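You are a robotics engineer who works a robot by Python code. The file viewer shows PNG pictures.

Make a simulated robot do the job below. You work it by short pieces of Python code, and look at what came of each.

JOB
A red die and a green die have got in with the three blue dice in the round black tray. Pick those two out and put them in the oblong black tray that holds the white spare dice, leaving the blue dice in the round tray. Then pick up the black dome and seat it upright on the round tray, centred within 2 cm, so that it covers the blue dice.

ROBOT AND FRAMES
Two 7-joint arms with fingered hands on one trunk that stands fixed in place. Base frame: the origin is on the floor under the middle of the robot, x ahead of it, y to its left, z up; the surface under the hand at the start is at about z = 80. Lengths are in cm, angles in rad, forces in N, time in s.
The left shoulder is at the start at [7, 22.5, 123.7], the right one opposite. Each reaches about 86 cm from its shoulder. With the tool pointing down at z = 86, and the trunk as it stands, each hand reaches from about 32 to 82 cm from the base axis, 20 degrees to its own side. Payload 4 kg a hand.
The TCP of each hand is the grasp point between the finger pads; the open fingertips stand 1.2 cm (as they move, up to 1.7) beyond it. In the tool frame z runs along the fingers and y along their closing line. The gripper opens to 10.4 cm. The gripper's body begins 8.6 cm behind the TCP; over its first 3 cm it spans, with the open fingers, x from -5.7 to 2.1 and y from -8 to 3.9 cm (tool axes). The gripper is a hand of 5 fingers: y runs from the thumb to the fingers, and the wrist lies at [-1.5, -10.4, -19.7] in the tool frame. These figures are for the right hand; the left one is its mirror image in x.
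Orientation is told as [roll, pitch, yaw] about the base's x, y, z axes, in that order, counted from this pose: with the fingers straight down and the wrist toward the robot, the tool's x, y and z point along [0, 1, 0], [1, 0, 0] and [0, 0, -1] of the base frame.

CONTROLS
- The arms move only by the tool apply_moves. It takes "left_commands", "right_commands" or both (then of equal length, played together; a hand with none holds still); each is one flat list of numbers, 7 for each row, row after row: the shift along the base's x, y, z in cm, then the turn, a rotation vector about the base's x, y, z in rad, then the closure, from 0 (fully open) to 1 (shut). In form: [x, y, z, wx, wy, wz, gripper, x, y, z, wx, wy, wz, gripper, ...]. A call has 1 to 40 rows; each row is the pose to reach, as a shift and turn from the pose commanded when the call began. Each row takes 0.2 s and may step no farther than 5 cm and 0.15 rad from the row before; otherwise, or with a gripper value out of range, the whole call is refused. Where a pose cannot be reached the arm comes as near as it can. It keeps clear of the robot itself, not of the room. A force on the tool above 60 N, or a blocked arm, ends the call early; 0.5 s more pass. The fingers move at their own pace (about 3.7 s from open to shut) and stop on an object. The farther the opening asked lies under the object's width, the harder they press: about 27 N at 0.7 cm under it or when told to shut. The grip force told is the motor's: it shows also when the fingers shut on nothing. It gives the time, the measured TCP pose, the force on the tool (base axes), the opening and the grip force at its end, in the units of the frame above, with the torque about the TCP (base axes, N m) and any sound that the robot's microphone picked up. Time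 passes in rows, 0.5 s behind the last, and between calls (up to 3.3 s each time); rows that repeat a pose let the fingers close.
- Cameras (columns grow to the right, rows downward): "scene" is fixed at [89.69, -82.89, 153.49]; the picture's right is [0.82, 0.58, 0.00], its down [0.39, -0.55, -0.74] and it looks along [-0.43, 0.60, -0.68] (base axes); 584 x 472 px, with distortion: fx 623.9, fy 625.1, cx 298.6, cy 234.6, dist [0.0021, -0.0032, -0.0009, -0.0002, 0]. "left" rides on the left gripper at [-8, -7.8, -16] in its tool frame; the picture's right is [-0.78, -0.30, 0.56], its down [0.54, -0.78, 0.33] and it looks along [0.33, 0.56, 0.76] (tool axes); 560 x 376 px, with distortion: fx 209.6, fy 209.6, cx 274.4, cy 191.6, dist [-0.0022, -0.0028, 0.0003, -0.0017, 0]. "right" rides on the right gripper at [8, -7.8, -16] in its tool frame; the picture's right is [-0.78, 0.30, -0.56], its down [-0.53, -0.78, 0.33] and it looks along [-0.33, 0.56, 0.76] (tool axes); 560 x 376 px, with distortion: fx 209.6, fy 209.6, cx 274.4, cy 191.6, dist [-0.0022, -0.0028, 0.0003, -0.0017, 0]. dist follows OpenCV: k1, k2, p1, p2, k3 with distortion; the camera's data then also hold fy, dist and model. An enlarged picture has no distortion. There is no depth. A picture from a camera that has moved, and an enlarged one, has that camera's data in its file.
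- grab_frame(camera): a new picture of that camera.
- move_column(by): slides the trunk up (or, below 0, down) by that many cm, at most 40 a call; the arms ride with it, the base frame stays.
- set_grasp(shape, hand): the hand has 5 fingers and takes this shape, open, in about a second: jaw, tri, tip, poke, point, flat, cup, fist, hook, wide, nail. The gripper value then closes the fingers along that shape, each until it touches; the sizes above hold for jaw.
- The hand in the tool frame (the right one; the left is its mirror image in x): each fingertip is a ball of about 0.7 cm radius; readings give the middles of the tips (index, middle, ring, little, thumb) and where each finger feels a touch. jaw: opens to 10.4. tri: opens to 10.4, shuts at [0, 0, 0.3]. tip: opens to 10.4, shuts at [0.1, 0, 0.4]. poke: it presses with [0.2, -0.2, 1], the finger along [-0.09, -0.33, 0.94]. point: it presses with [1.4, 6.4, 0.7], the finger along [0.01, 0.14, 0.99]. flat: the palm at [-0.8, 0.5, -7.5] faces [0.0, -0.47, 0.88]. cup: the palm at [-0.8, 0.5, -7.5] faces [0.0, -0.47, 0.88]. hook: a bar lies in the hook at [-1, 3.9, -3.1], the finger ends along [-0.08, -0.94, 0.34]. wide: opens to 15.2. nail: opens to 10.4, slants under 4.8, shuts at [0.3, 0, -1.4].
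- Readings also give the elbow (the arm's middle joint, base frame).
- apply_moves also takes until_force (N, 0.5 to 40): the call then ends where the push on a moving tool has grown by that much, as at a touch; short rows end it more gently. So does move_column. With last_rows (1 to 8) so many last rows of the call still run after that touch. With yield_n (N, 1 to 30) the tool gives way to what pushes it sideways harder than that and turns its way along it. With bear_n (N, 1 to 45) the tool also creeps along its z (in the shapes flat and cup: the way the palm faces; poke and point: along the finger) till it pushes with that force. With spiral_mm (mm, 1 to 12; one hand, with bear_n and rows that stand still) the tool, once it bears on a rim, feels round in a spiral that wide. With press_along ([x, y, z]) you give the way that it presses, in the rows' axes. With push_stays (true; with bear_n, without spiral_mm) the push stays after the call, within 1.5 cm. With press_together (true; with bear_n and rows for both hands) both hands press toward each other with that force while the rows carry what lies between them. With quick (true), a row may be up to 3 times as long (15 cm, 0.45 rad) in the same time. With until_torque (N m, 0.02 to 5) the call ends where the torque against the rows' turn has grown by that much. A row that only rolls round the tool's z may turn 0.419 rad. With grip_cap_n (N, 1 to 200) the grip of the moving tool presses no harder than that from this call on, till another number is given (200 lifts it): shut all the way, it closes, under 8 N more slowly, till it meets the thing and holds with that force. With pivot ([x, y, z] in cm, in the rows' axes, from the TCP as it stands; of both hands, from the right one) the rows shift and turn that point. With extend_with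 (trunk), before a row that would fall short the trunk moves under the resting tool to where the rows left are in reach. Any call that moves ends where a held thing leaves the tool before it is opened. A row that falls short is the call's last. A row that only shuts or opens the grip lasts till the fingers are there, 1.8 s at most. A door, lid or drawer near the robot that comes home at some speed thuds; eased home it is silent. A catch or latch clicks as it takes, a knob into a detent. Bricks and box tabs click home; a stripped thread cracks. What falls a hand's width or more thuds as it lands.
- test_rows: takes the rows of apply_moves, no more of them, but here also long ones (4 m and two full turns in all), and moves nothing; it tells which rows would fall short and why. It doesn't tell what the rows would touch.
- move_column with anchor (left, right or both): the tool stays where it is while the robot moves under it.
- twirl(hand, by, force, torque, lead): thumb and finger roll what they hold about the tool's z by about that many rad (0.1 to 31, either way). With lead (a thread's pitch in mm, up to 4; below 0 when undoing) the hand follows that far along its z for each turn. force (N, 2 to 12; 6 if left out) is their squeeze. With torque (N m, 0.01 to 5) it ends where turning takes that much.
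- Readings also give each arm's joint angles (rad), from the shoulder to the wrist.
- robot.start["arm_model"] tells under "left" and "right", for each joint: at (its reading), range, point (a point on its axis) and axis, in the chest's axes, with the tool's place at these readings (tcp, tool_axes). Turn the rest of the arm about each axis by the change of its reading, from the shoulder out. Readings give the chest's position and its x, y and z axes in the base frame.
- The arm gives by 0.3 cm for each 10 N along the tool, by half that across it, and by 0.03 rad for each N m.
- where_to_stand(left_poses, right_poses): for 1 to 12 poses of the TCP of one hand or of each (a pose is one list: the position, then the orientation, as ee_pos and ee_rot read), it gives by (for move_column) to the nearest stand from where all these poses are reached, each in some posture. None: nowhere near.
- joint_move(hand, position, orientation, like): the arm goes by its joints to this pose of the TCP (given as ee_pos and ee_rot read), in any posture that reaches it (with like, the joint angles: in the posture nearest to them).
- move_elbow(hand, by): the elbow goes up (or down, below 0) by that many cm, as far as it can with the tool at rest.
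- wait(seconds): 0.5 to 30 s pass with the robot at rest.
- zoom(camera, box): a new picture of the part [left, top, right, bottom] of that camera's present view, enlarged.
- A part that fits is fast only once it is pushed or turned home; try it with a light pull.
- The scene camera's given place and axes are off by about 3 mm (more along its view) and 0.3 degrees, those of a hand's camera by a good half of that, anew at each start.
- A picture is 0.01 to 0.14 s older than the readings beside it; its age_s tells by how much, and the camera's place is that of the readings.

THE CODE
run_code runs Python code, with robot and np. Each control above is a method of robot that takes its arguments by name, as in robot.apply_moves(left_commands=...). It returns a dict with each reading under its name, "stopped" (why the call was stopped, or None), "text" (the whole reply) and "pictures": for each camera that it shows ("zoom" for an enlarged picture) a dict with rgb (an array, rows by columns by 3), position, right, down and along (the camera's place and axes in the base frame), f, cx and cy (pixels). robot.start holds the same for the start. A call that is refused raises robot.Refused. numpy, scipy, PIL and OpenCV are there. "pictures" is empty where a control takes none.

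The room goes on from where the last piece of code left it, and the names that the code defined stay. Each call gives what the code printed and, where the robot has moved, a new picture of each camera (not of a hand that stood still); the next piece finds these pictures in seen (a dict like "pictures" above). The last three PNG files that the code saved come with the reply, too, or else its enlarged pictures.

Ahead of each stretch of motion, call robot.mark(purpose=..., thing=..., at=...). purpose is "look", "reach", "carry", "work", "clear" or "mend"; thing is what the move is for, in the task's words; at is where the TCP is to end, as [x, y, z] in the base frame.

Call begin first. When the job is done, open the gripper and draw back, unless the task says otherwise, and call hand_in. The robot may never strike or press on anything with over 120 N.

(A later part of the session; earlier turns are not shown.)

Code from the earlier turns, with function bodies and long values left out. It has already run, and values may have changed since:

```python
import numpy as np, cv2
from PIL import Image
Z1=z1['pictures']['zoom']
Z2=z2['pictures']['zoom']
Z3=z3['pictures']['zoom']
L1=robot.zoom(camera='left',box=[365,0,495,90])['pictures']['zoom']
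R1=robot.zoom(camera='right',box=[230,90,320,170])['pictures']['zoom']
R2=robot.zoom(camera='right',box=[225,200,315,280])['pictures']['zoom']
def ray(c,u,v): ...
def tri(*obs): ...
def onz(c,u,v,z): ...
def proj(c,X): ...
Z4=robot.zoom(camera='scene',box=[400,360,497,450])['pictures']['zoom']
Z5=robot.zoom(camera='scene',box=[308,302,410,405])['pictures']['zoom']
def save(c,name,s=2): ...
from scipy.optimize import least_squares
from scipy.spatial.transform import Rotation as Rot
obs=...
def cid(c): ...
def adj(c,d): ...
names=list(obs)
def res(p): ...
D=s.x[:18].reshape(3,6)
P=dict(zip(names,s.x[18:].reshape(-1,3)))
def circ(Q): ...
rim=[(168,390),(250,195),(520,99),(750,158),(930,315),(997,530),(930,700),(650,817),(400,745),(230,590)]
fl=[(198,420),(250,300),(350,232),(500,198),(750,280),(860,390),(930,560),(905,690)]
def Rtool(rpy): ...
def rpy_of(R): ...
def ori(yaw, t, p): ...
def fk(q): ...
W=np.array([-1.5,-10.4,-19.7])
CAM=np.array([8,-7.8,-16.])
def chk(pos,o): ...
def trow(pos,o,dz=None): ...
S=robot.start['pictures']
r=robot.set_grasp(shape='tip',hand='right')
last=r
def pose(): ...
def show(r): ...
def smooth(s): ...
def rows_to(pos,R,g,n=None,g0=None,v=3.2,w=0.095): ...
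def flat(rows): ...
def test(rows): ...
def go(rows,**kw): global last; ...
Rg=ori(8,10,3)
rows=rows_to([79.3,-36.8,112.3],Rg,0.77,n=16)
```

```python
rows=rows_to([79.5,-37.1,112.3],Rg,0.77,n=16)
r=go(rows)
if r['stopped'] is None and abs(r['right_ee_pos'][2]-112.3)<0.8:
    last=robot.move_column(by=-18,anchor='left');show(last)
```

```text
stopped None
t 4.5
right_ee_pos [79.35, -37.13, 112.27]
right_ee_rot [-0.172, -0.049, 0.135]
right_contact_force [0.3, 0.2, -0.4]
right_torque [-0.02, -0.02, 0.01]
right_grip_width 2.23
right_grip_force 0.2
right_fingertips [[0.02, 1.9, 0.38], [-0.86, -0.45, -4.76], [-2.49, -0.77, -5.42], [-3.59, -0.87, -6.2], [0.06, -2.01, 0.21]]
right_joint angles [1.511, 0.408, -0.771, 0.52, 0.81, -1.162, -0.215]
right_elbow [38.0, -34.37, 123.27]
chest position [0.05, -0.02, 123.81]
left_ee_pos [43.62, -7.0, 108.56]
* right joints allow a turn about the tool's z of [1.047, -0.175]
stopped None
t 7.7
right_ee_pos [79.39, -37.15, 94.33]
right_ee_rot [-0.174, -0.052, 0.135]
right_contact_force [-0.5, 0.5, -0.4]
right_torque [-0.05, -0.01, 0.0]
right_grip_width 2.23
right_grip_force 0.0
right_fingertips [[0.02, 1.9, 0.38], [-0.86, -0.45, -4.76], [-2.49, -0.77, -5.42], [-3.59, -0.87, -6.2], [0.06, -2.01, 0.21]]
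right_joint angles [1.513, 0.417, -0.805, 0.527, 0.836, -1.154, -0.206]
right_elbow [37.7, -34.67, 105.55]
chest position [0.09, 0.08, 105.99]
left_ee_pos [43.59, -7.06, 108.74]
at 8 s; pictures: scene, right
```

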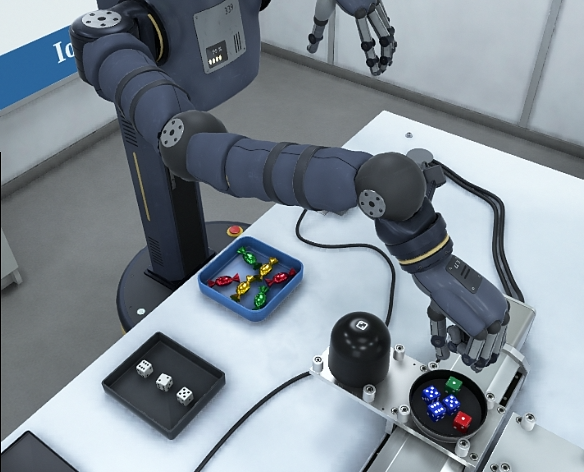

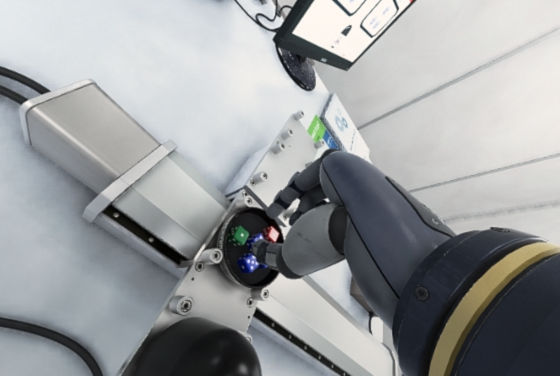

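```python
R3=robot.zoom(camera='right',box=[185,195,325,305])['pictures']['zoom']
Z6=robot.zoom(camera='scene',box=[400,310,520,445])['pictures']['zoom']
Z7=robot.zoom(camera='scene',box=[345,140,520,300])['pictures']['zoom']
def tips():
    p,R=pose();return p+np.array(last['right_fingertips'])@R.T
def over(c,name,pts=(),balls=(),s=2):
    im=cv2.resize(np.ascontiguousarray(c['rgb']),None,fx=s,fy=s,interpolation=cv2.INTER_CUBIC)
    im=(255*(im/255.)**0.7).astype(np.uint8)
    for X in pts:
        u,v=proj(c,X)*s;cv2.circle(im,(int(round(u)),int(round(v))),2,(255,0,255),-1)
    for X,rad in balls:
        u,v=proj(c,X)*s;z=(np.array(X)-c['position'])@c['along'];cv2.circle(im,(int(round(u)),int(round(v))),int(rad*c['f']/z*s),(255,255,0),1)
    Image.fromarray(im).save(name)
T=tips();print(T)
over(R3,'a.png',list(P.values()),[(T[0],.7),(T[4],.7)])
over(adj(Z6,D[0]),'b.png',list(P.values()),[(T[0],.7),(T[4],.7)])
p,R=pose()
over(adj(Z7,D[0]),'c.png',[p+R@CAM,p+R@W],[(p+R@CAM,2)])
```

```text
[[ 81.3  -36.94  94.05]
 [ 78.7  -37.27  99.14]
 [ 78.53 -38.79 100.05]
 [ 78.51 -39.75 101.  ]
 [ 77.41 -37.4   94.01]]
at 8 s; pictures: a.png, b.png, c.png
```

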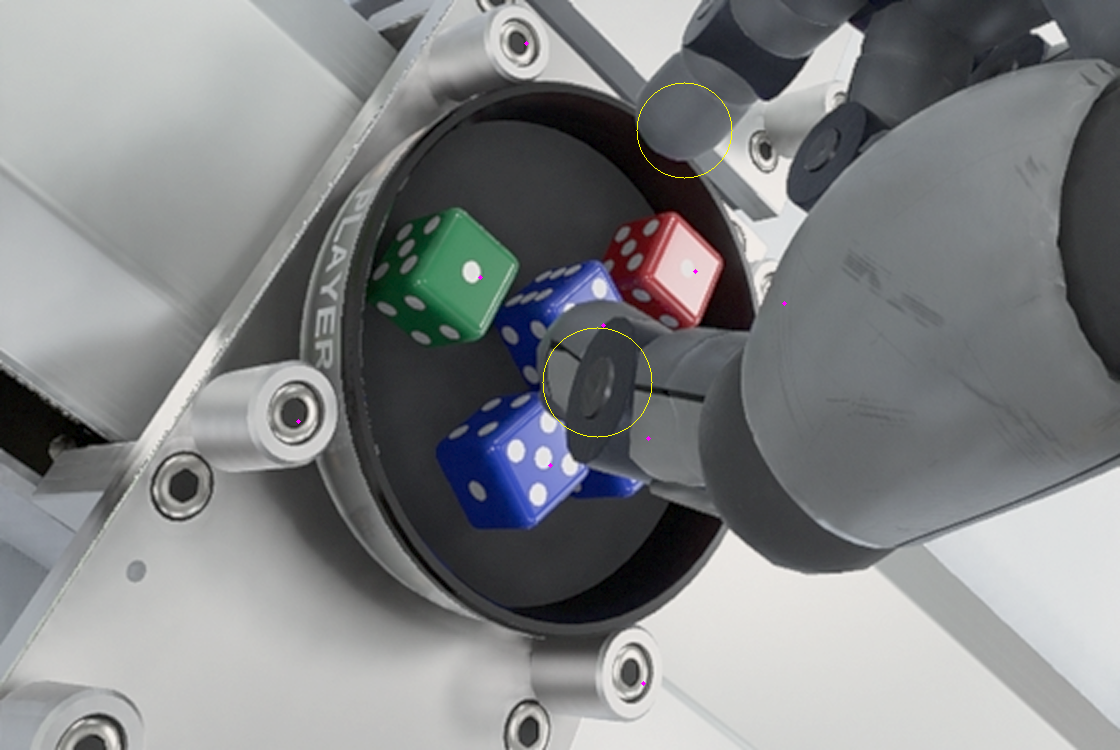

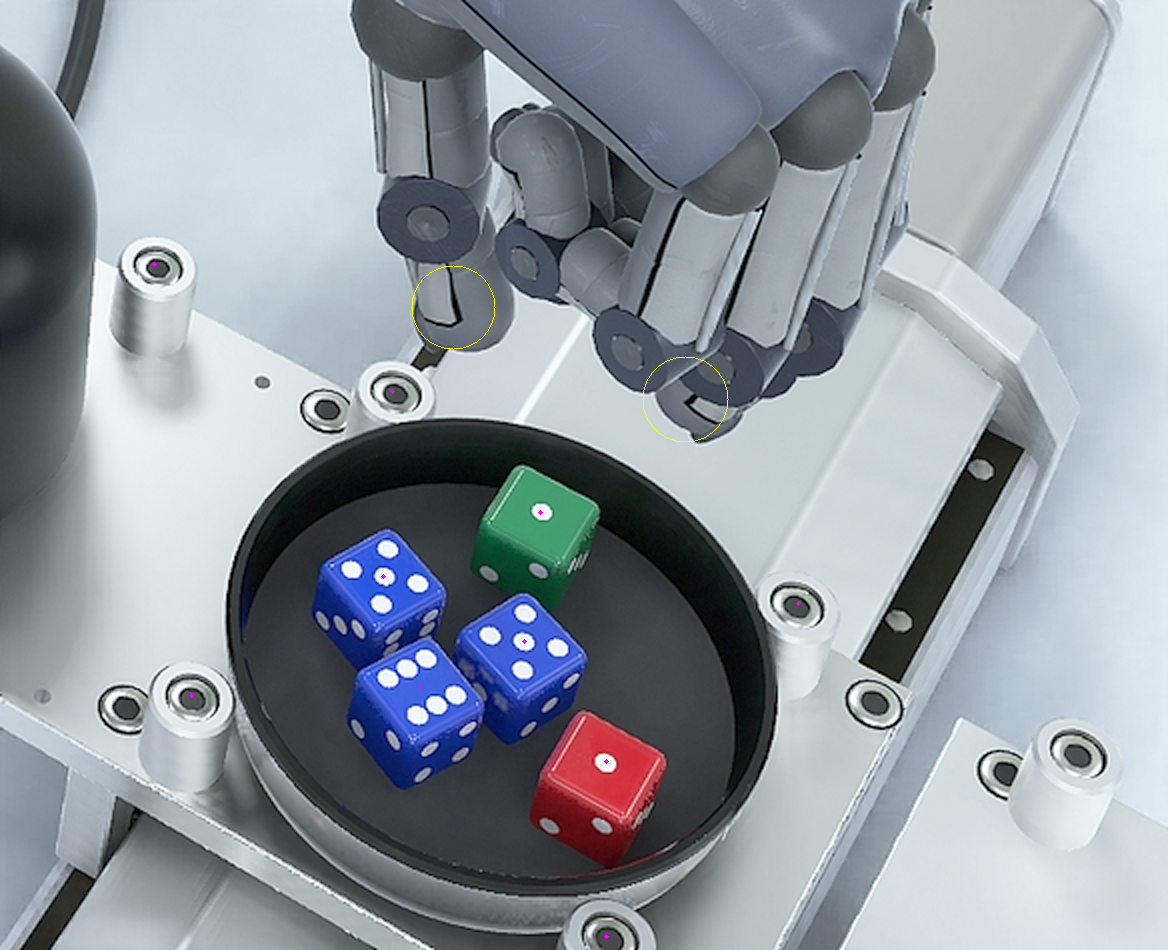

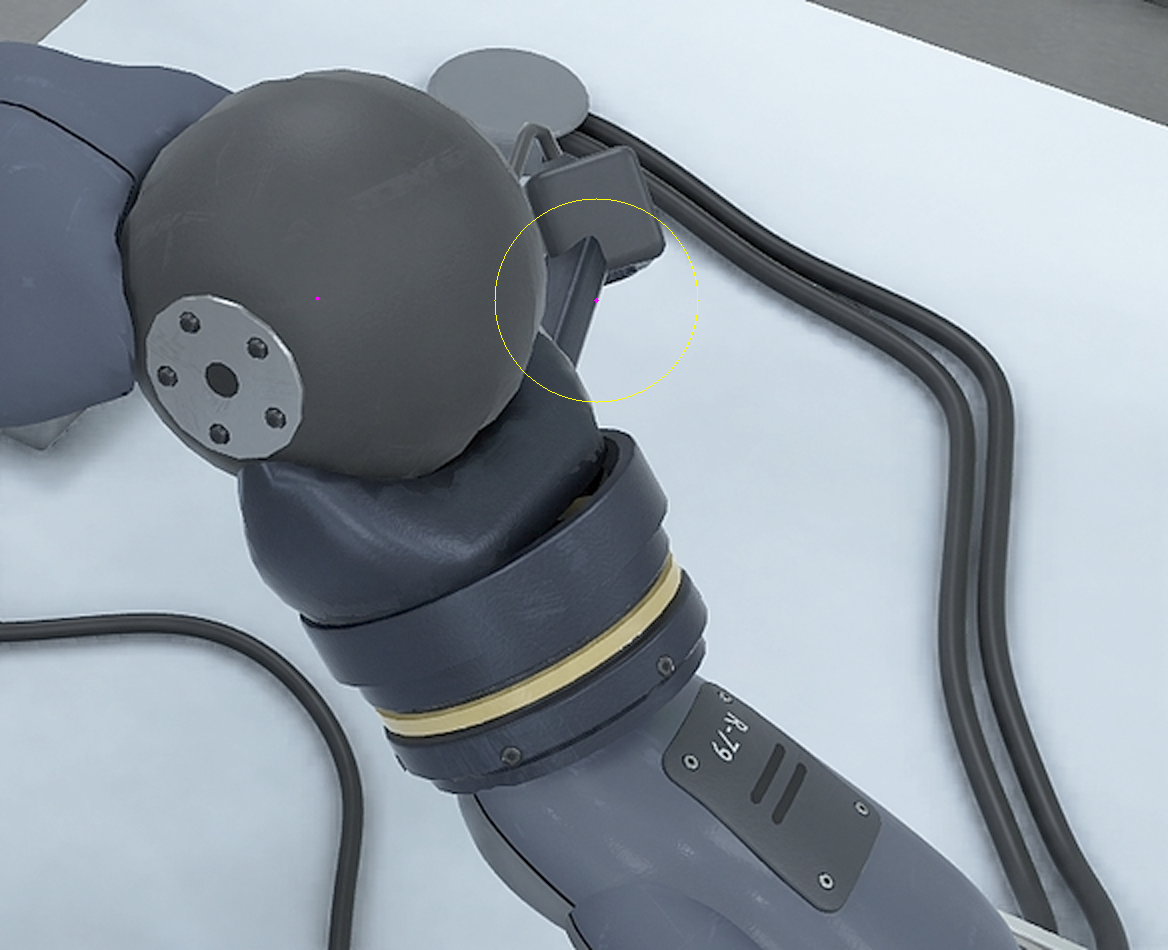

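```python
for c in (Z1,Z2,Z3,Z4,Z5,Z6,Z7): c['id']=0
L1['id']=1
for c in (R1,R2,R3): c['id']=2
def adj2(c,D_=None):
    d=(D if D_ is None else D_)[c['id']]
    B=np.stack([c['right'],c['down'],c['along']],1)
    return adj(c,np.r_[B@d[:3],B@d[3:]])
for n,(u,v) in {'green':(472,271),'red':(688,267),'b5a':(543,458),'pc':(294,412),'pd':(517,41),'pf':(630,673)}.items(): obs[n].append((R3,u/2,v/2))
def bundle():
    global D,P,names
    names=list(obs);X0=np.array([tri(*obs[n])[0] for n in names])
    def res(p):
        D_=p[:18].reshape(3,6);X=p[18:].reshape(-1,3);r=[]
        for n,x in zip(names,X):
            for c,u,v in obs[n]: r+=list((proj(adj2(c,D_),x)-[u,v])/1.0)
        for i,s in enumerate((1,.6,.6)): r+=list(D_[i,:3]/(np.array([.2,.2,.35])*s))+list(D_[i,3:]/(.004*s))
        return np.array(r)
    s=least_squares(res,np.r_[np.zeros(18),X0.ravel()])
    D=s.x[:18].reshape(3,6);P=dict(zip(names,s.x[18:].reshape(-1,3)))
    print(np.round(D,4).tolist(),s.cost)
    for n in names:print(n,P[n])
bundle()
A4=adj2(Z4);AR3=adj2(R3)
rim3=[(341,340),(362,230),(420,138),(530,81),(640,112),(730,215),(700,568),(580,637),(470,607),(385,510)]
rim3in=[(361,340),(380,232),(432,150),(530,92),(640,125),(720,222),(700,548),(580,621),(480,595),(400,500)]
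rimin=[(188,390),(265,205),(520,114),(745,173),(915,325),(978,530),(915,685),(650,790)]
for z in (89.5,89.7,89.9):
    print(z,circ(np.array([onz(A4,u/2,v/2,z) for u,v in rim])),circ(np.array([onz(AR3,u/2,v/2,z) for u,v in rim3])),circ(np.array([onz(AR3,u/2,v/2,z) for u,v in rim3in])))
fl3=[(480,121),(540,124),(600,157),(650,210),(665,508),(600,578),(520,607)]
for z in (88.1,88.3,88.5): print('floor',z,circ(np.array([onz(A4,u/2,v/2,z) for u,v in fl])),circ(np.array([onz(AR3,u/2,v/2,z) for u,v in fl3])))
print('thumb vis',tri((AR3,598/2,360/2),(adj2(Z6),463/2,303/2)),'index vis',tri((AR3,683/2,110/2),(adj2(Z6),698/2,392/2)))
```

```text
[[-0.1249, 0.0984, 0.0948, -0.001, -0.0035, 0.0026], [-0.0862, -0.0357, 0.1219, -0.0003, -0.0008, -0.0004], [0.0427, 0.0665, 0.0184, -0.0028, -0.001, -0.002]] 16.78434956152148
red [ 82.57 -41.12  89.76]
green [ 79.67 -37.35  89.76]
b5a [ 78.06 -40.03  89.75]
b5b [ 80.52 -39.83  89.75]
b6 [ 79.51 -41.59  89.74]
dome [ 68.04 -39.92  94.94]
pa [ 64.3  -43.65  89.31]
pb [ 71.69 -36.22  89.32]
pc [ 76.43 -36.19  89.27]
pd [ 83.88 -36.19  89.28]
pe [ 83.81 -43.68  89.32]
pf [ 76.42 -43.61  89.3 ]
pg [ 64.26 -36.23  89.32]
corner [ 63.6  -44.4   87.66]
w5 [ 49.99 -53.8   82.06]
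w2 [ 46.23 -53.83  82.18]
w6 [ 42.45 -53.82  82.18]
89.5 (array([ 80.2 , -39.95]), np.float64(4.53), np.float64(0.013)) (array([ 80.14, -39.9 ]), np.float64(4.49), np.float64(0.028)) (array([ 80.15, -39.92]), np.float64(4.23), np.float64(0.029))
89.7 (array([ 80.23, -40.09]), np.float64(4.51), np.float64(0.013)) (array([ 80.03, -39.77]), np.float64(4.44), np.float64(0.028)) (array([ 80.03, -39.79]), np.float64(4.18), np.float64(0.029))
89.9 (array([ 80.26, -40.22]), np.float64(4.5), np.float64(0.013)) (array([ 79.92, -39.64]), np.float64(4.39), np.float64(0.028)) (array([ 79.92, -39.66]), np.float64(4.14), np.float64(0.029))
floor 88.1 (array([ 80.17, -39.97]), np.float64(4.08), np.float64(0.034)) (array([ 80.14, -39.91]), np.float64(4.07), np.float64(0.023))
floor 88.3 (array([ 80.2, -40.1]), np.float64(4.07), np.float64(0.034)) (array([ 80.04, -39.79]), np.float64(4.03), np.float64(0.023))
floor 88.5 (array([ 80.23, -40.23]), np.float64(4.06), np.float64(0.034)) (array([ 79.93, -39.67]), np.float64(3.99), np.float64(0.023))
thumb vis (array([ 77.57, -37.39,  94.  ]), [0.02, 0.02]) index vis (array([ 81.45, -36.87,  94.06]), [0.0, 0.0])
at 8 s; pictures: none, as the robot has not moved
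```

```python
robot.mark(purpose='reach',thing='green die',at=[79.64,-37.52,89.55])
p,R=pose();d=np.array([79.64,-37.52,89.55])-p
rows=[[d[0]*a,d[1]*a,d[2]*b,0,0,0,0.77] for a,b in [(.5,.15),(.9,.35),(1,.55),(1,.72),(1,.85),(1,.94),(1,1)]]
r=go(rows,until_force=4)
def look(boxr=[200,170,340,280],boxs=[400,330,520,450]):
    global Rz,Sz
    Rz=robot.zoom(camera='right',box=boxr)['pictures']['zoom'];Rz['id']=2
    Sz=robot.zoom(camera='scene',box=boxs)['pictures']['zoom'];Sz['id']=0
    over(Rz,'a.png');over(Sz,'b.png')
look();print(tips())
```

```text
stopped None
t 10.2
right_ee_pos [79.6, -37.55, 89.56]
right_ee_rot [-0.174, -0.052, 0.135]
right_contact_force [1.1, 0.2, 0.1]
right_torque [0.0, 0.02, -0.01]
right_grip_width 2.23
right_grip_force 0.1
right_fingertips [[0.02, 1.9, 0.38], [-0.86, -0.45, -4.76], [-2.49, -0.77, -5.42], [-3.59, -0.87, -6.2], [0.06, -2.01, 0.21]]
right_joint angles [1.428, 0.424, -0.792, 0.534, 0.829, -1.079, -0.208]
right_elbow [37.43, -34.66, 103.2]
chest position [0.09, 0.08, 105.99]
left_ee_pos [43.59, -6.96, 108.6]
* right joints allow a turn about the tool's z of [1.047, -0.175]
[[ 81.51 -37.34  89.28]
 [ 78.91 -37.67  94.37]
 [ 78.74 -39.19  95.28]
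 [ 78.72 -40.15  96.23]
 [ 77.62 -37.8   89.24]]
at 10 s; pictures: scene, right, a.png, b.png
```

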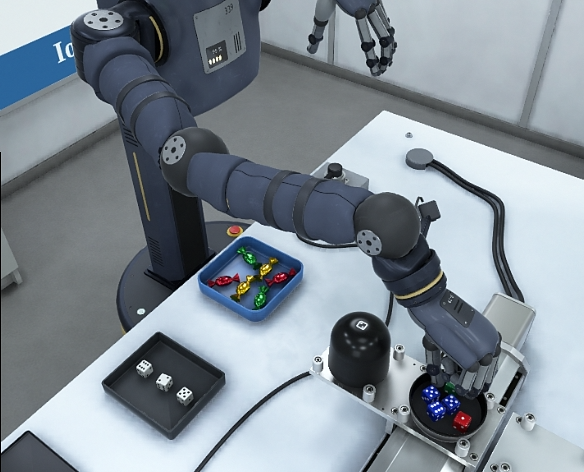

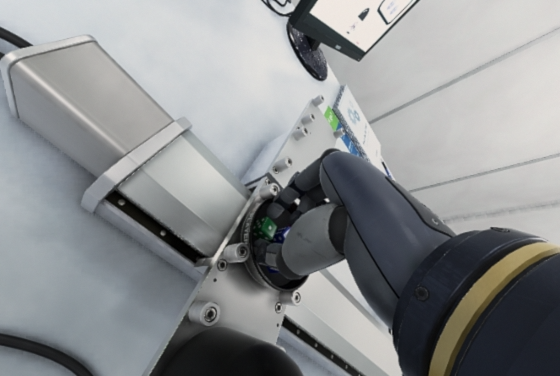

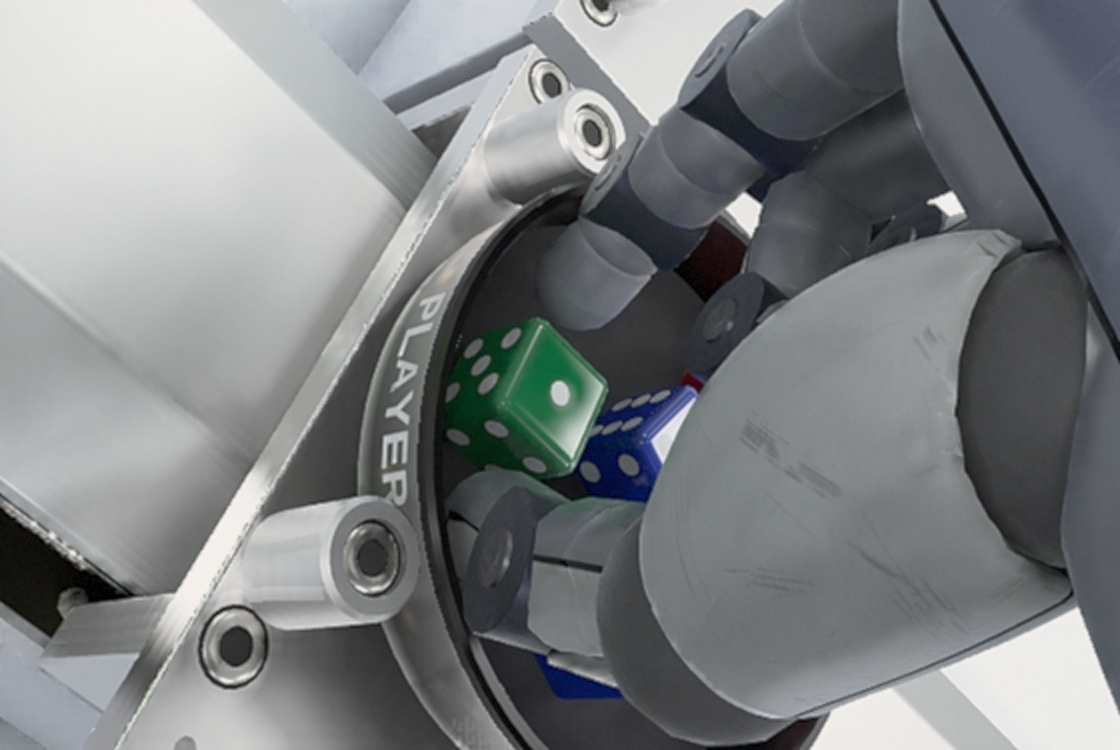

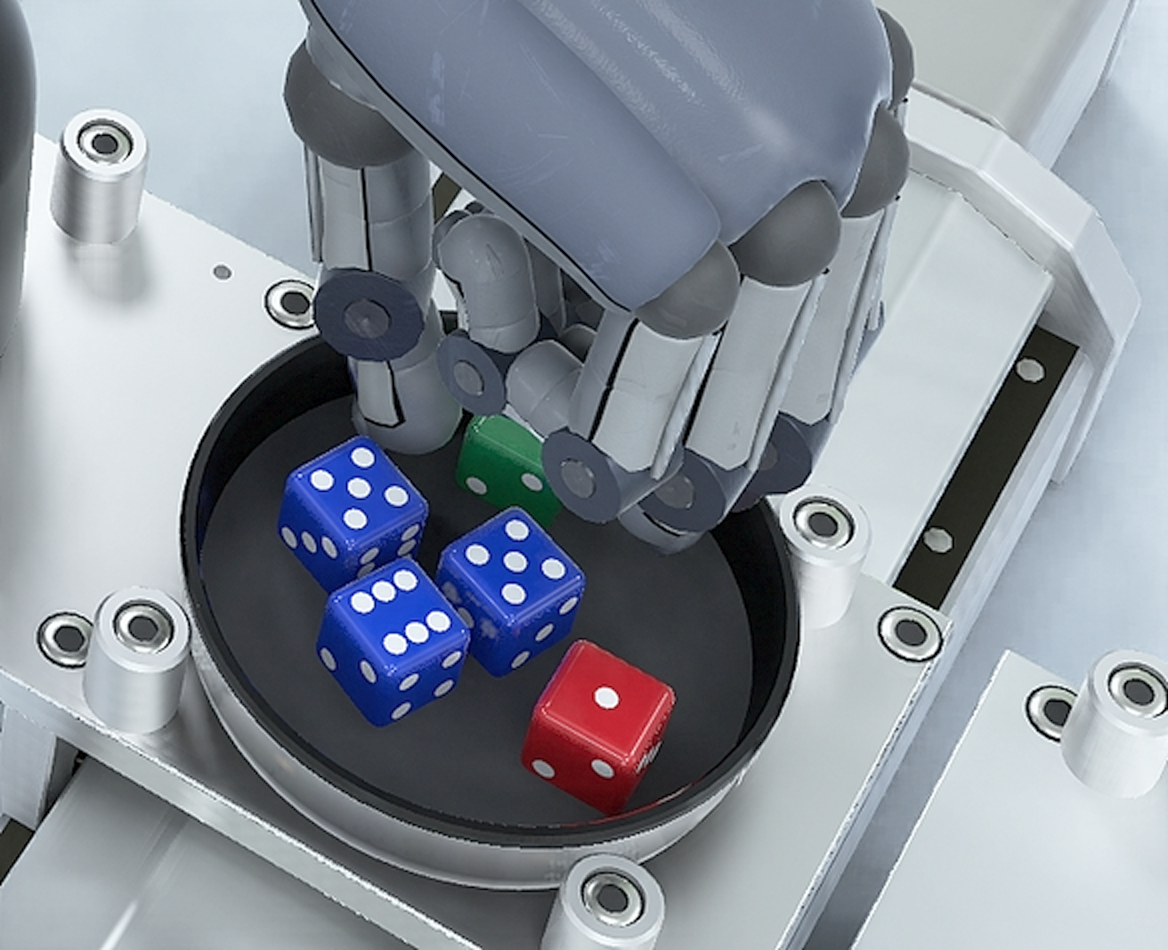

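```python
r=go([[0,0,0,0,0,0,1.0]],grip_cap_n=8)
look();print(tips())
```

```text
stopped None
t 11.5
right_ee_pos [79.59, -37.56, 89.56]
right_ee_rot [-0.174, -0.052, 0.135]
right_contact_force [1.1, -0.7, 0.4]
right_torque [-0.03, 0.02, 0.0]
right_grip_width 1.24
right_grip_force 7.3
right_fingertips [[0.08, 1.24, 0.33], [-0.95, -0.29, -5.24], [-2.5, -0.72, -6.01], [-3.65, -0.83, -6.75], [-0.03, -1.38, 0.35]]
right_joint angles [1.428, 0.424, -0.792, 0.536, 0.829, -1.079, -0.208]
right_elbow [37.21, -35.02, 103.06]
chest position [0.09, 0.08, 105.99]
left_ee_pos [43.59, -6.96, 108.59]
* left_mean force [-0.27, -0.09, -0.1]
* right_mean force [-0.13, 0.24, 0.25]
* right_touch [[0.11, 0.75, 0.41], None, None, None, [0.04, -0.74, 0.39]]
* right joints allow a turn about the tool's z of [1.047, -0.175]
[[ 80.83 -37.37  89.29]
 [ 79.03 -37.66  94.86]
 [ 78.74 -39.11  95.87]
 [ 78.72 -40.13  96.79]
 [ 78.25 -37.83  89.15]]
at 11 s; pictures: scene, right, a.png, b.png
```

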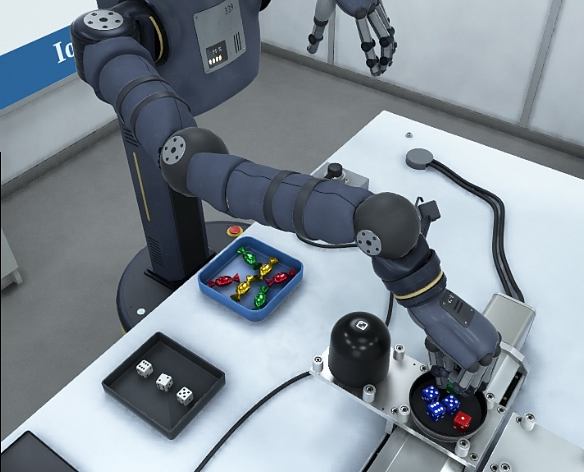

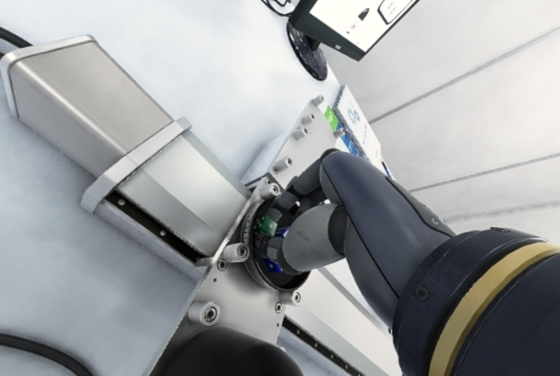

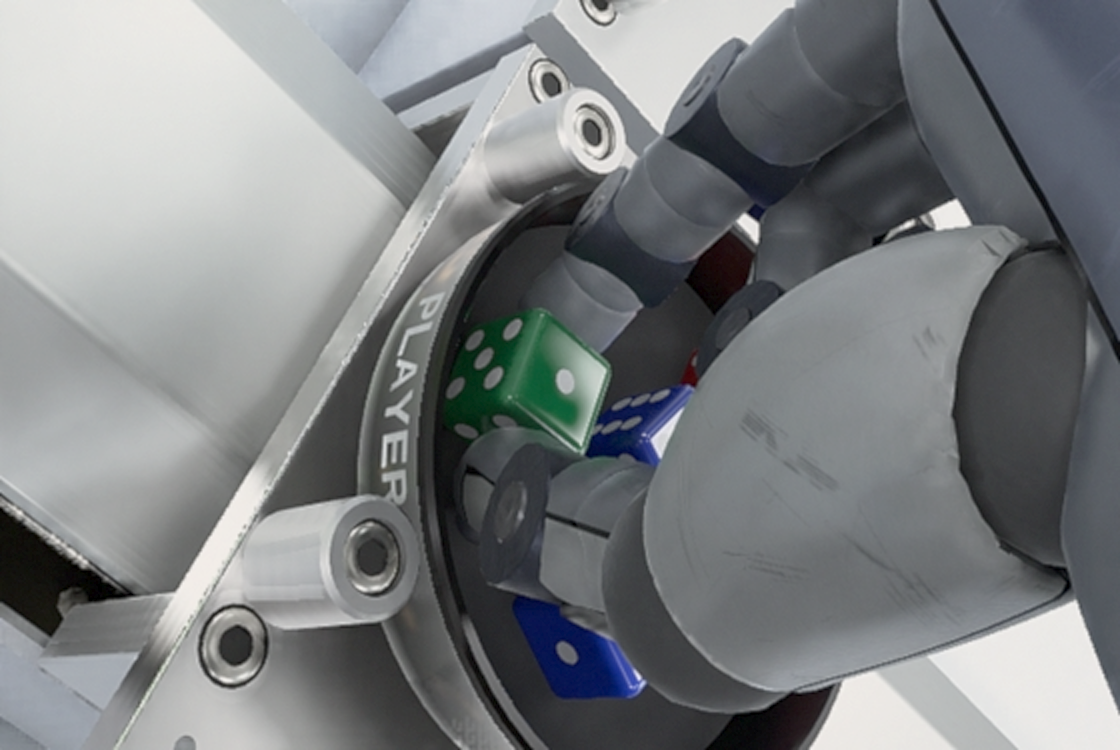

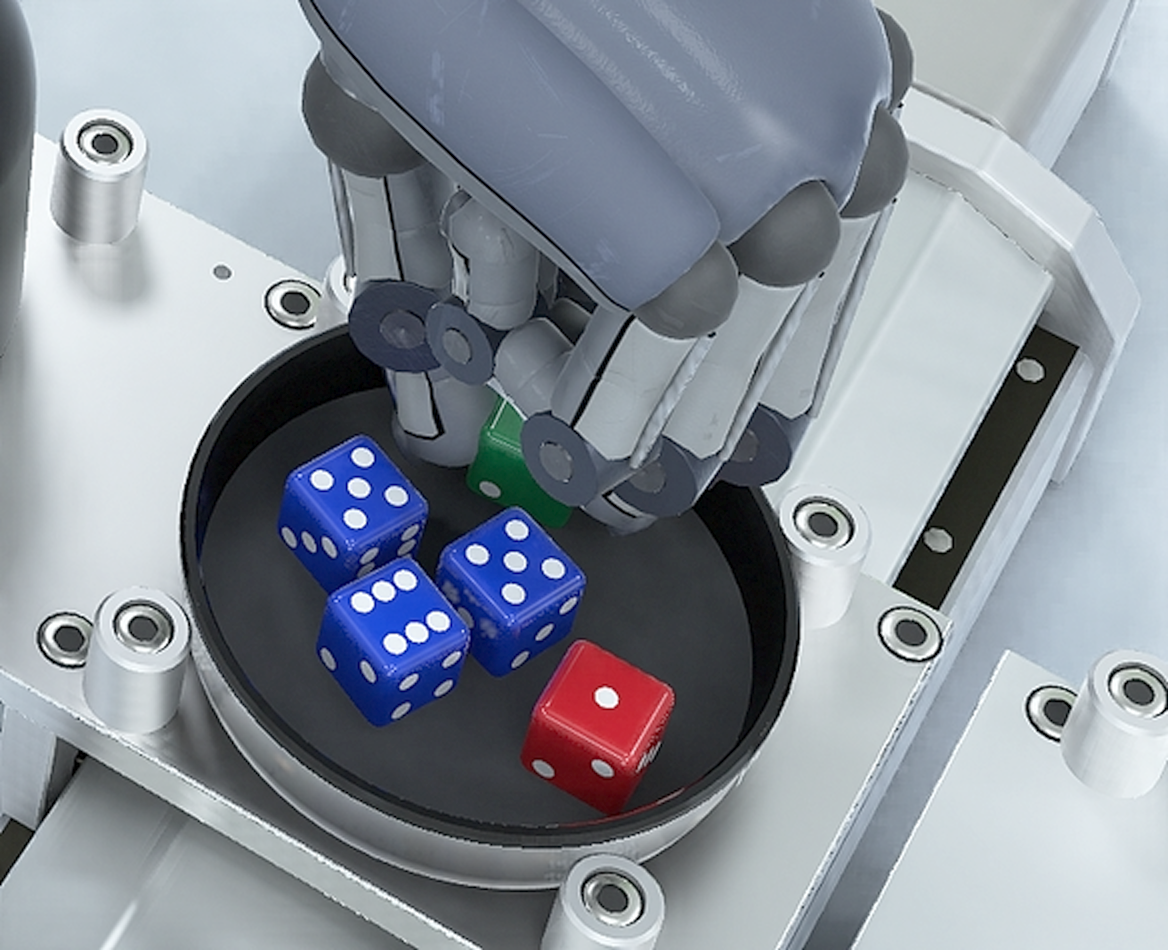

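```python
from scipy.interpolate import PchipInterpolator
def path(wps,n,g,rots=None):
    # wps: positions; rots: list of tool rotations (same length) or None
    p,Rc=pose();Q=np.vstack([p]+[np.array(w,float) for w in wps])-p
    V=np.zeros_like(Q)
    if rots is not None:
        for i,Rr in enumerate(rots): V[i+1]=Rot.from_matrix(Rr@Rc.T).as_rotvec() if Rr is not None else V[i]
    L=np.r_[0,np.cumsum(np.maximum(np.linalg.norm(np.diff(Q,axis=0),axis=1),30*np.linalg.norm(np.diff(V,axis=0),axis=1))**0.8)]
    f=PchipInterpolator(L/L[-1],np.c_[Q,V])
    s=np.arange(1,n+1)/n;s=0.35*s+0.65*smooth(s)
    rows=np.c_[f(s),np.ones(n)*g]
    dd=np.diff(np.vstack([np.zeros(7),rows]),axis=0)
    print('max step',np.linalg.norm(dd[:,:3],axis=1).max().round(2),np.linalg.norm(dd[:,3:6],axis=1).max().round(3))
    return rows
p,Rc=pose()
def yawed(R,a): return Rot.from_euler('z',a,degrees=True).as_matrix()@R
wps=[(79.5,-37.6,92.5),(77,-39,97),(70,-43,99.5),(58,-48,97),(47,-50.6,90),(44.5,-50.9,85)]
rows=path(wps,20,1.0,[None,None,yawed(Rc,-2),yawed(Rc,-5),yawed(Rc,-8),yawed(Rc,-8)]);test(rows)
```

```text
max step 3.61 0.016
every row is in reach
right fingertips at the last pose, as now bent (base frame): [[45.7, -50.8, 84.7], [43.9, -50.8, 90.3], [43.5, -52.2, 91.3], [43.3, -53.2, 92.2], [43.1, -50.8, 84.6]]
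at 11 s; pictures: scene
```

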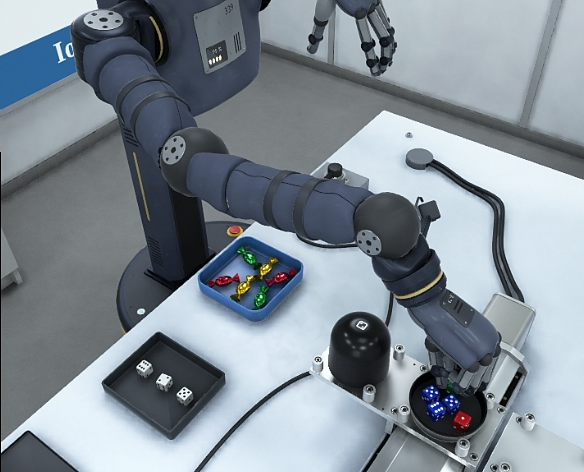

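```python
robot.mark(purpose='carry',thing='green die',at=[46.3,-51.0,82.0])
wps=[(79.5,-37.6,92.5),(77,-39,97),(70,-43,99.5),(58,-48,97),(48.5,-50.6,90),(46.3,-51.0,84.5)]
rows=path(wps,20,1.0,[None,None,yawed(Rc,-2),yawed(Rc,-5),yawed(Rc,-8),yawed(Rc,-8)])
r=go(rows)
look(boxr=[170,150,370,330],boxs=[85,300,245,450]);print(tips())
```

```text
max step 3.58 0.017
stopped None
t 16.1
right_ee_pos [46.36, -50.98, 84.36]
right_ee_rot [-0.177, -0.052, -0.003]
right_contact_force [-0.3, 0.4, -0.4]
right_torque [0.01, 0.01, -0.02]
right_grip_width 1.15
right_grip_force 7.8
right_fingertips [[0.08, 1.24, 0.33], [-0.9, -0.2, -5.89], [-2.48, -0.55, -6.56], [-3.71, -0.57, -7.1], [-0.03, -1.38, 0.35]]
right_joint angles [0.651, 1.758, -0.841, 1.981, 1.162, -0.749, 0.475]
right_elbow [5.07, -54.87, 110.13]
chest position [0.05, -0.16, 105.76]
left_ee_pos [43.58, -6.97, 108.59]
* right_touch [[0.07, 0.85, 0.45], None, None, None, [-0.03, -0.86, 0.28]]
* right joints allow a turn about the tool's z of [1.571, -3.142]
[[ 47.62 -50.96  84.09]
 [ 45.85 -50.83  90.3 ]
 [ 45.45 -52.26  91.22]
 [ 45.39 -53.38  91.96]
 [ 45.   -51.07  83.95]]
at 16 s; pictures: scene, right, a.png, b.png
```

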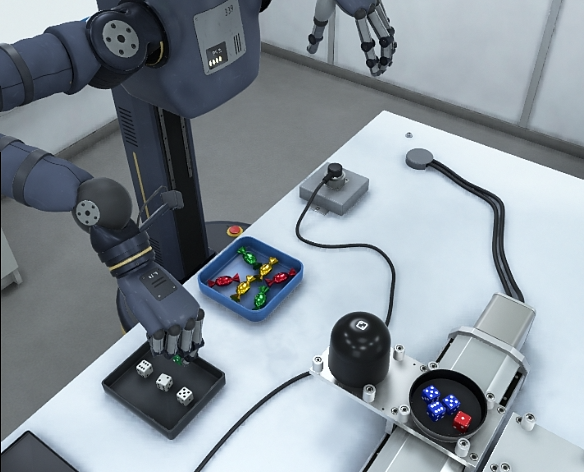

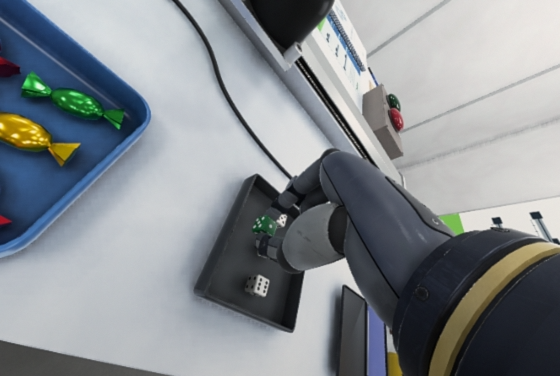

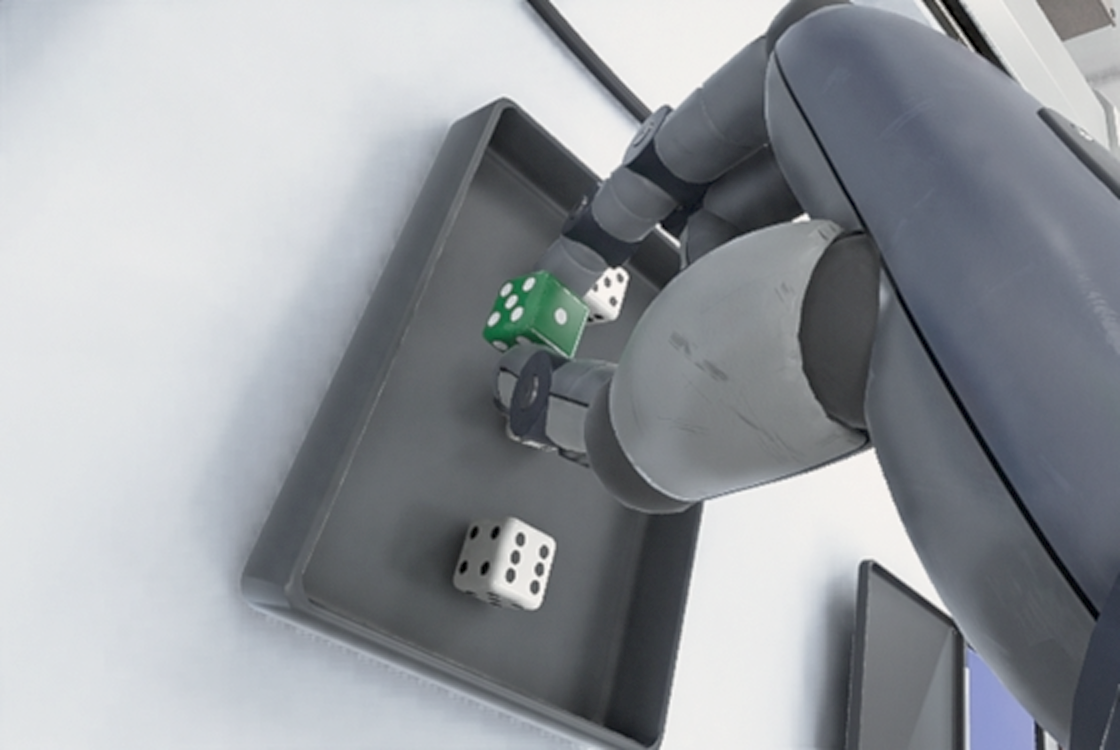

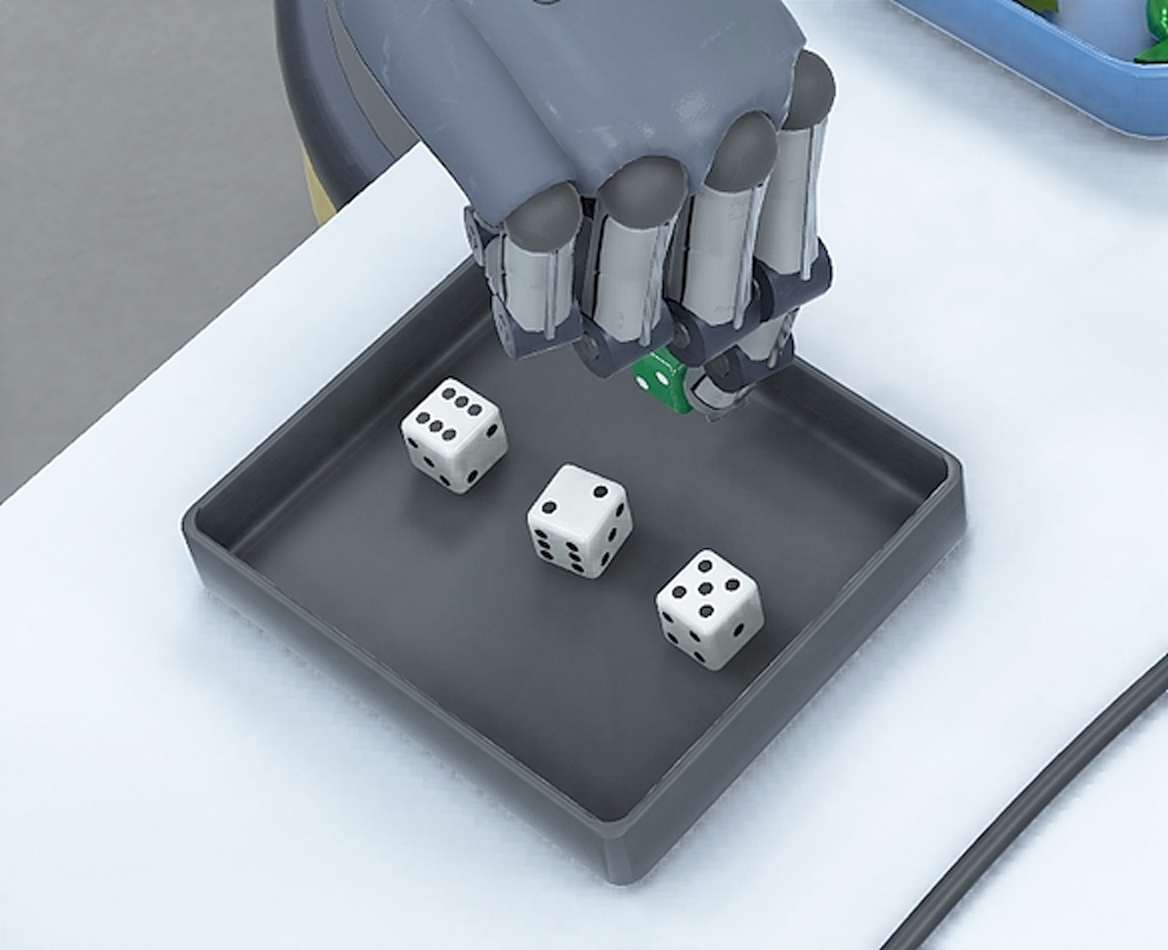

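```python
obs['w6']=[(Sz,449/2,414/2),(Rz,530/2,563/2),(R2,256,266)]
obs['w5']=[(Sz,706/2,588/2),(Rz,613/2,288/2),(R2,296,140)]
bundle()
print(tri((adj2(Sz),955/2,460/2),(adj2(Rz),503/2,101/2)))
```

```text
[[-0.1801, 0.0752, -0.4177, -0.0013, -0.0044, 0.0077], [-0.0613, 0.0504, 0.0097, -0.002, 0.0007, 0.0001], [-0.0403, -0.0223, -0.1487, -0.0084, 0.001, -0.0049]] 42.66468367307476
red [ 82.59 -41.28  89.55]
green [ 79.68 -37.47  89.54]
b5a [ 78.03 -40.18  89.54]
b5b [ 80.52 -39.97  89.53]
b6 [ 79.5  -41.74  89.52]
dome [ 67.95 -40.03  94.82]
pa [ 64.18 -43.78  89.18]
pb [ 71.63 -36.33  89.14]
pc [ 76.39 -36.29  89.04]
pd [ 83.93 -36.31  89.04]
pe [ 83.82 -43.86  89.09]
pf [ 76.36 -43.79  89.13]
pg [ 64.15 -36.34  89.17]
corner [ 63.48 -44.54  87.52]
w5 [ 49.72 -54.08  82.06]
w2 [ 45.98 -54.04  82.18]
w6 [ 42.14 -54.05  82.12]
(array([ 52.03, -48.72,  82.21]), [0.04, 0.04])
at 16 s; pictures: none, as the robot has not moved
```

```python
obs['w5']=[(Z3,362,266),(R2,296,140)];obs['w6']=[(Z3,215,165),(R2,256,266)]
import io,contextlib
with contextlib.redirect_stdout(io.StringIO()): bundle()
rows=[[0,-0.2*min(1,-z/1.5),z,0,0,0,1] for z in (-.5,-1.0,-1.5,-1.85,-2.1,-2.3,-2.45,-2.6,-2.75)]
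r=go(rows,until_force=2.5)
look(boxr=[170,150,370,330],boxs=[85,300,245,450])
```

```text
stopped None
t 18.2
right_ee_pos [46.5, -51.02, 81.71]
right_ee_rot [-0.176, -0.053, -0.006]
right_contact_force [-0.8, 0.9, 0.7]
right_torque [0.02, -0.01, -0.03]
right_grip_width 1.15
right_grip_force 8.2
right_fingertips [[-0.01, 1.31, 0.36], [-0.9, -0.2, -5.89], [-2.48, -0.55, -6.56], [-3.71, -0.57, -7.1], [-0.01, -1.27, 0.38]]
right_joint angles [0.623, 1.737, -0.89, 1.967, 1.084, -0.693, 0.527]
right_elbow [5.61, -55.35, 109.66]
chest position [0.04, -0.15, 105.77]
left_ee_pos [43.57, -6.96, 108.6]
* right_touch [[0.13, 0.81, 0.41], None, None, None, [-0.02, -0.8, 0.31]]
* right joints allow a turn about the tool's z of [1.571, -3.316]
at 18 s; pictures: scene, right, a.png, b.png
```

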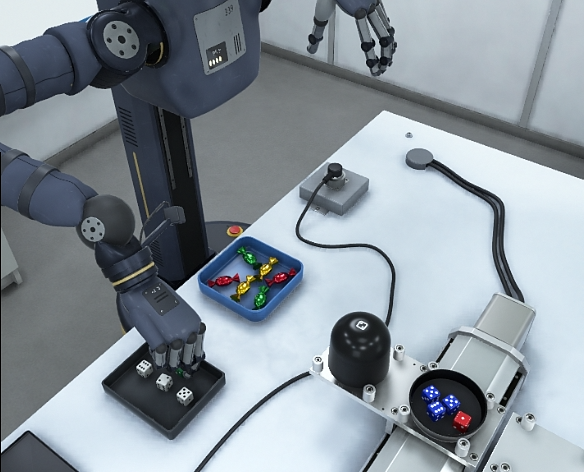

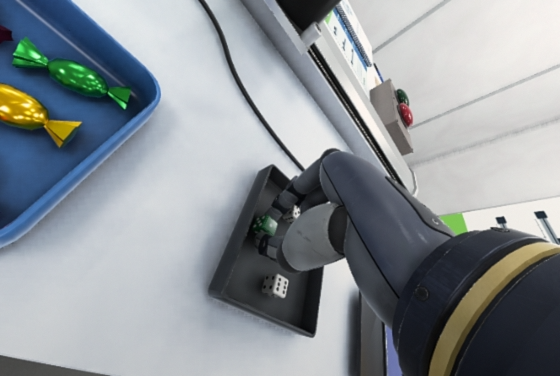

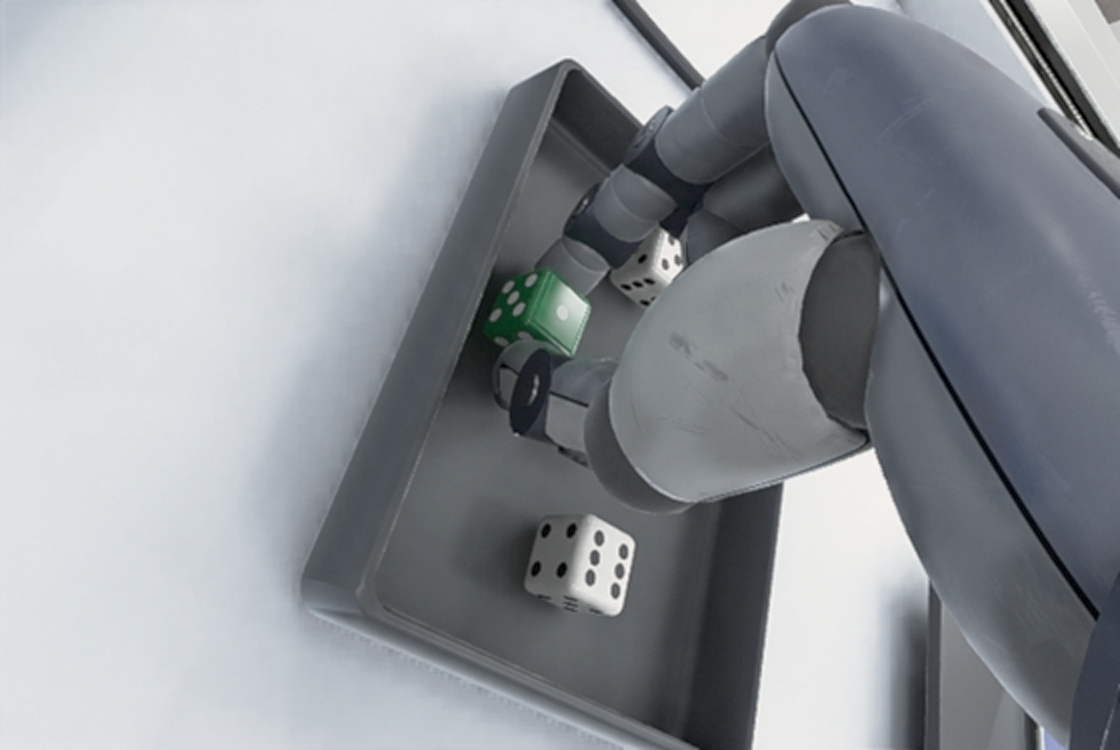

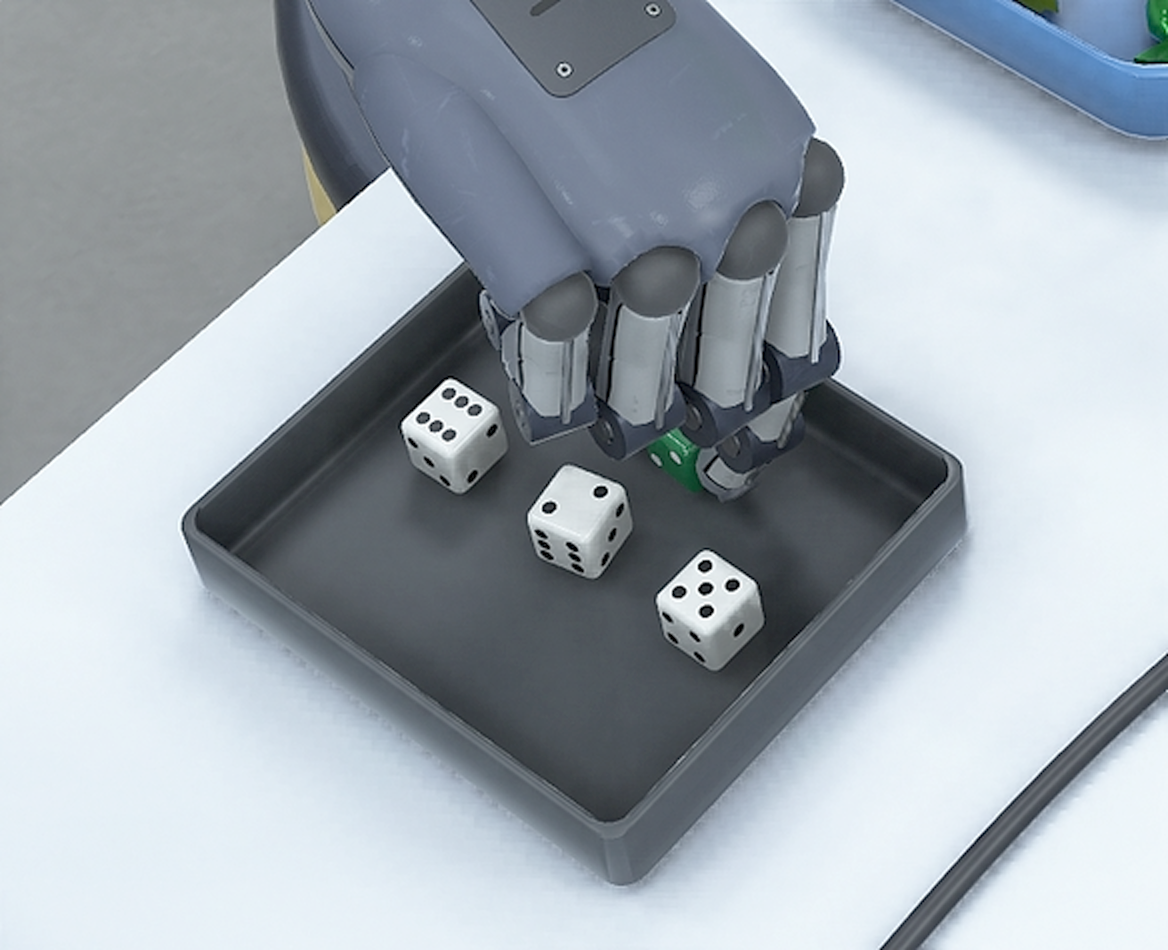

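```python
p,R=pose()
def tool_on_x(c,u,v,x):
    o,d=ray(c,u,v);o=R.T@(o-p);d=R.T@d;return o+d*(x-o[0])/d[0]
for n,(u,v,x) in {'idx tip':(560,275,0),'dip':(603,222,.15),'pip':(675,155,.4),'mcp':(815,45,.9),'th tip':(528,375,0),'th ip disc':(533,388,1.05),'th mcp':(650,430,.5),'die top':(562,314,0.2)}.items(): print(n,tool_on_x(adj2(Rz),u/2,v/2,x))
Z8=robot.zoom(camera='scene',box=[75,175,205,305])['pictures']['zoom'];Z8['id']=0
cr=np.array([-0.78,0.30,-0.56]);cd=np.array([-0.53,-0.78,0.33]);ca=np.array([-0.33,0.56,0.76])
box=[CAM+a*cr+b*cd+c*ca for a in(-1.3,1.3) for b in(-1.3,1.3) for c in(-.8,-3)]
over(adj2(Z8),'c.png',[p+R@b for b in box],[(p+R@CAM,.2),(p+R@W,4)])
```

```text
idx tip [0.   1.3  0.46]
dip [ 0.15  2.21 -1.01]
pip [ 0.4   2.84 -3.57]
mcp [ 0.9   3.04 -7.73]
th tip [ 0.   -1.3   0.23]
th ip disc [ 1.05 -2.52 -2.35]
th mcp [ 0.5  -3.4  -5.42]
die top [ 0.2  -0.14 -0.73]
at 18 s; pictures: c.png
```

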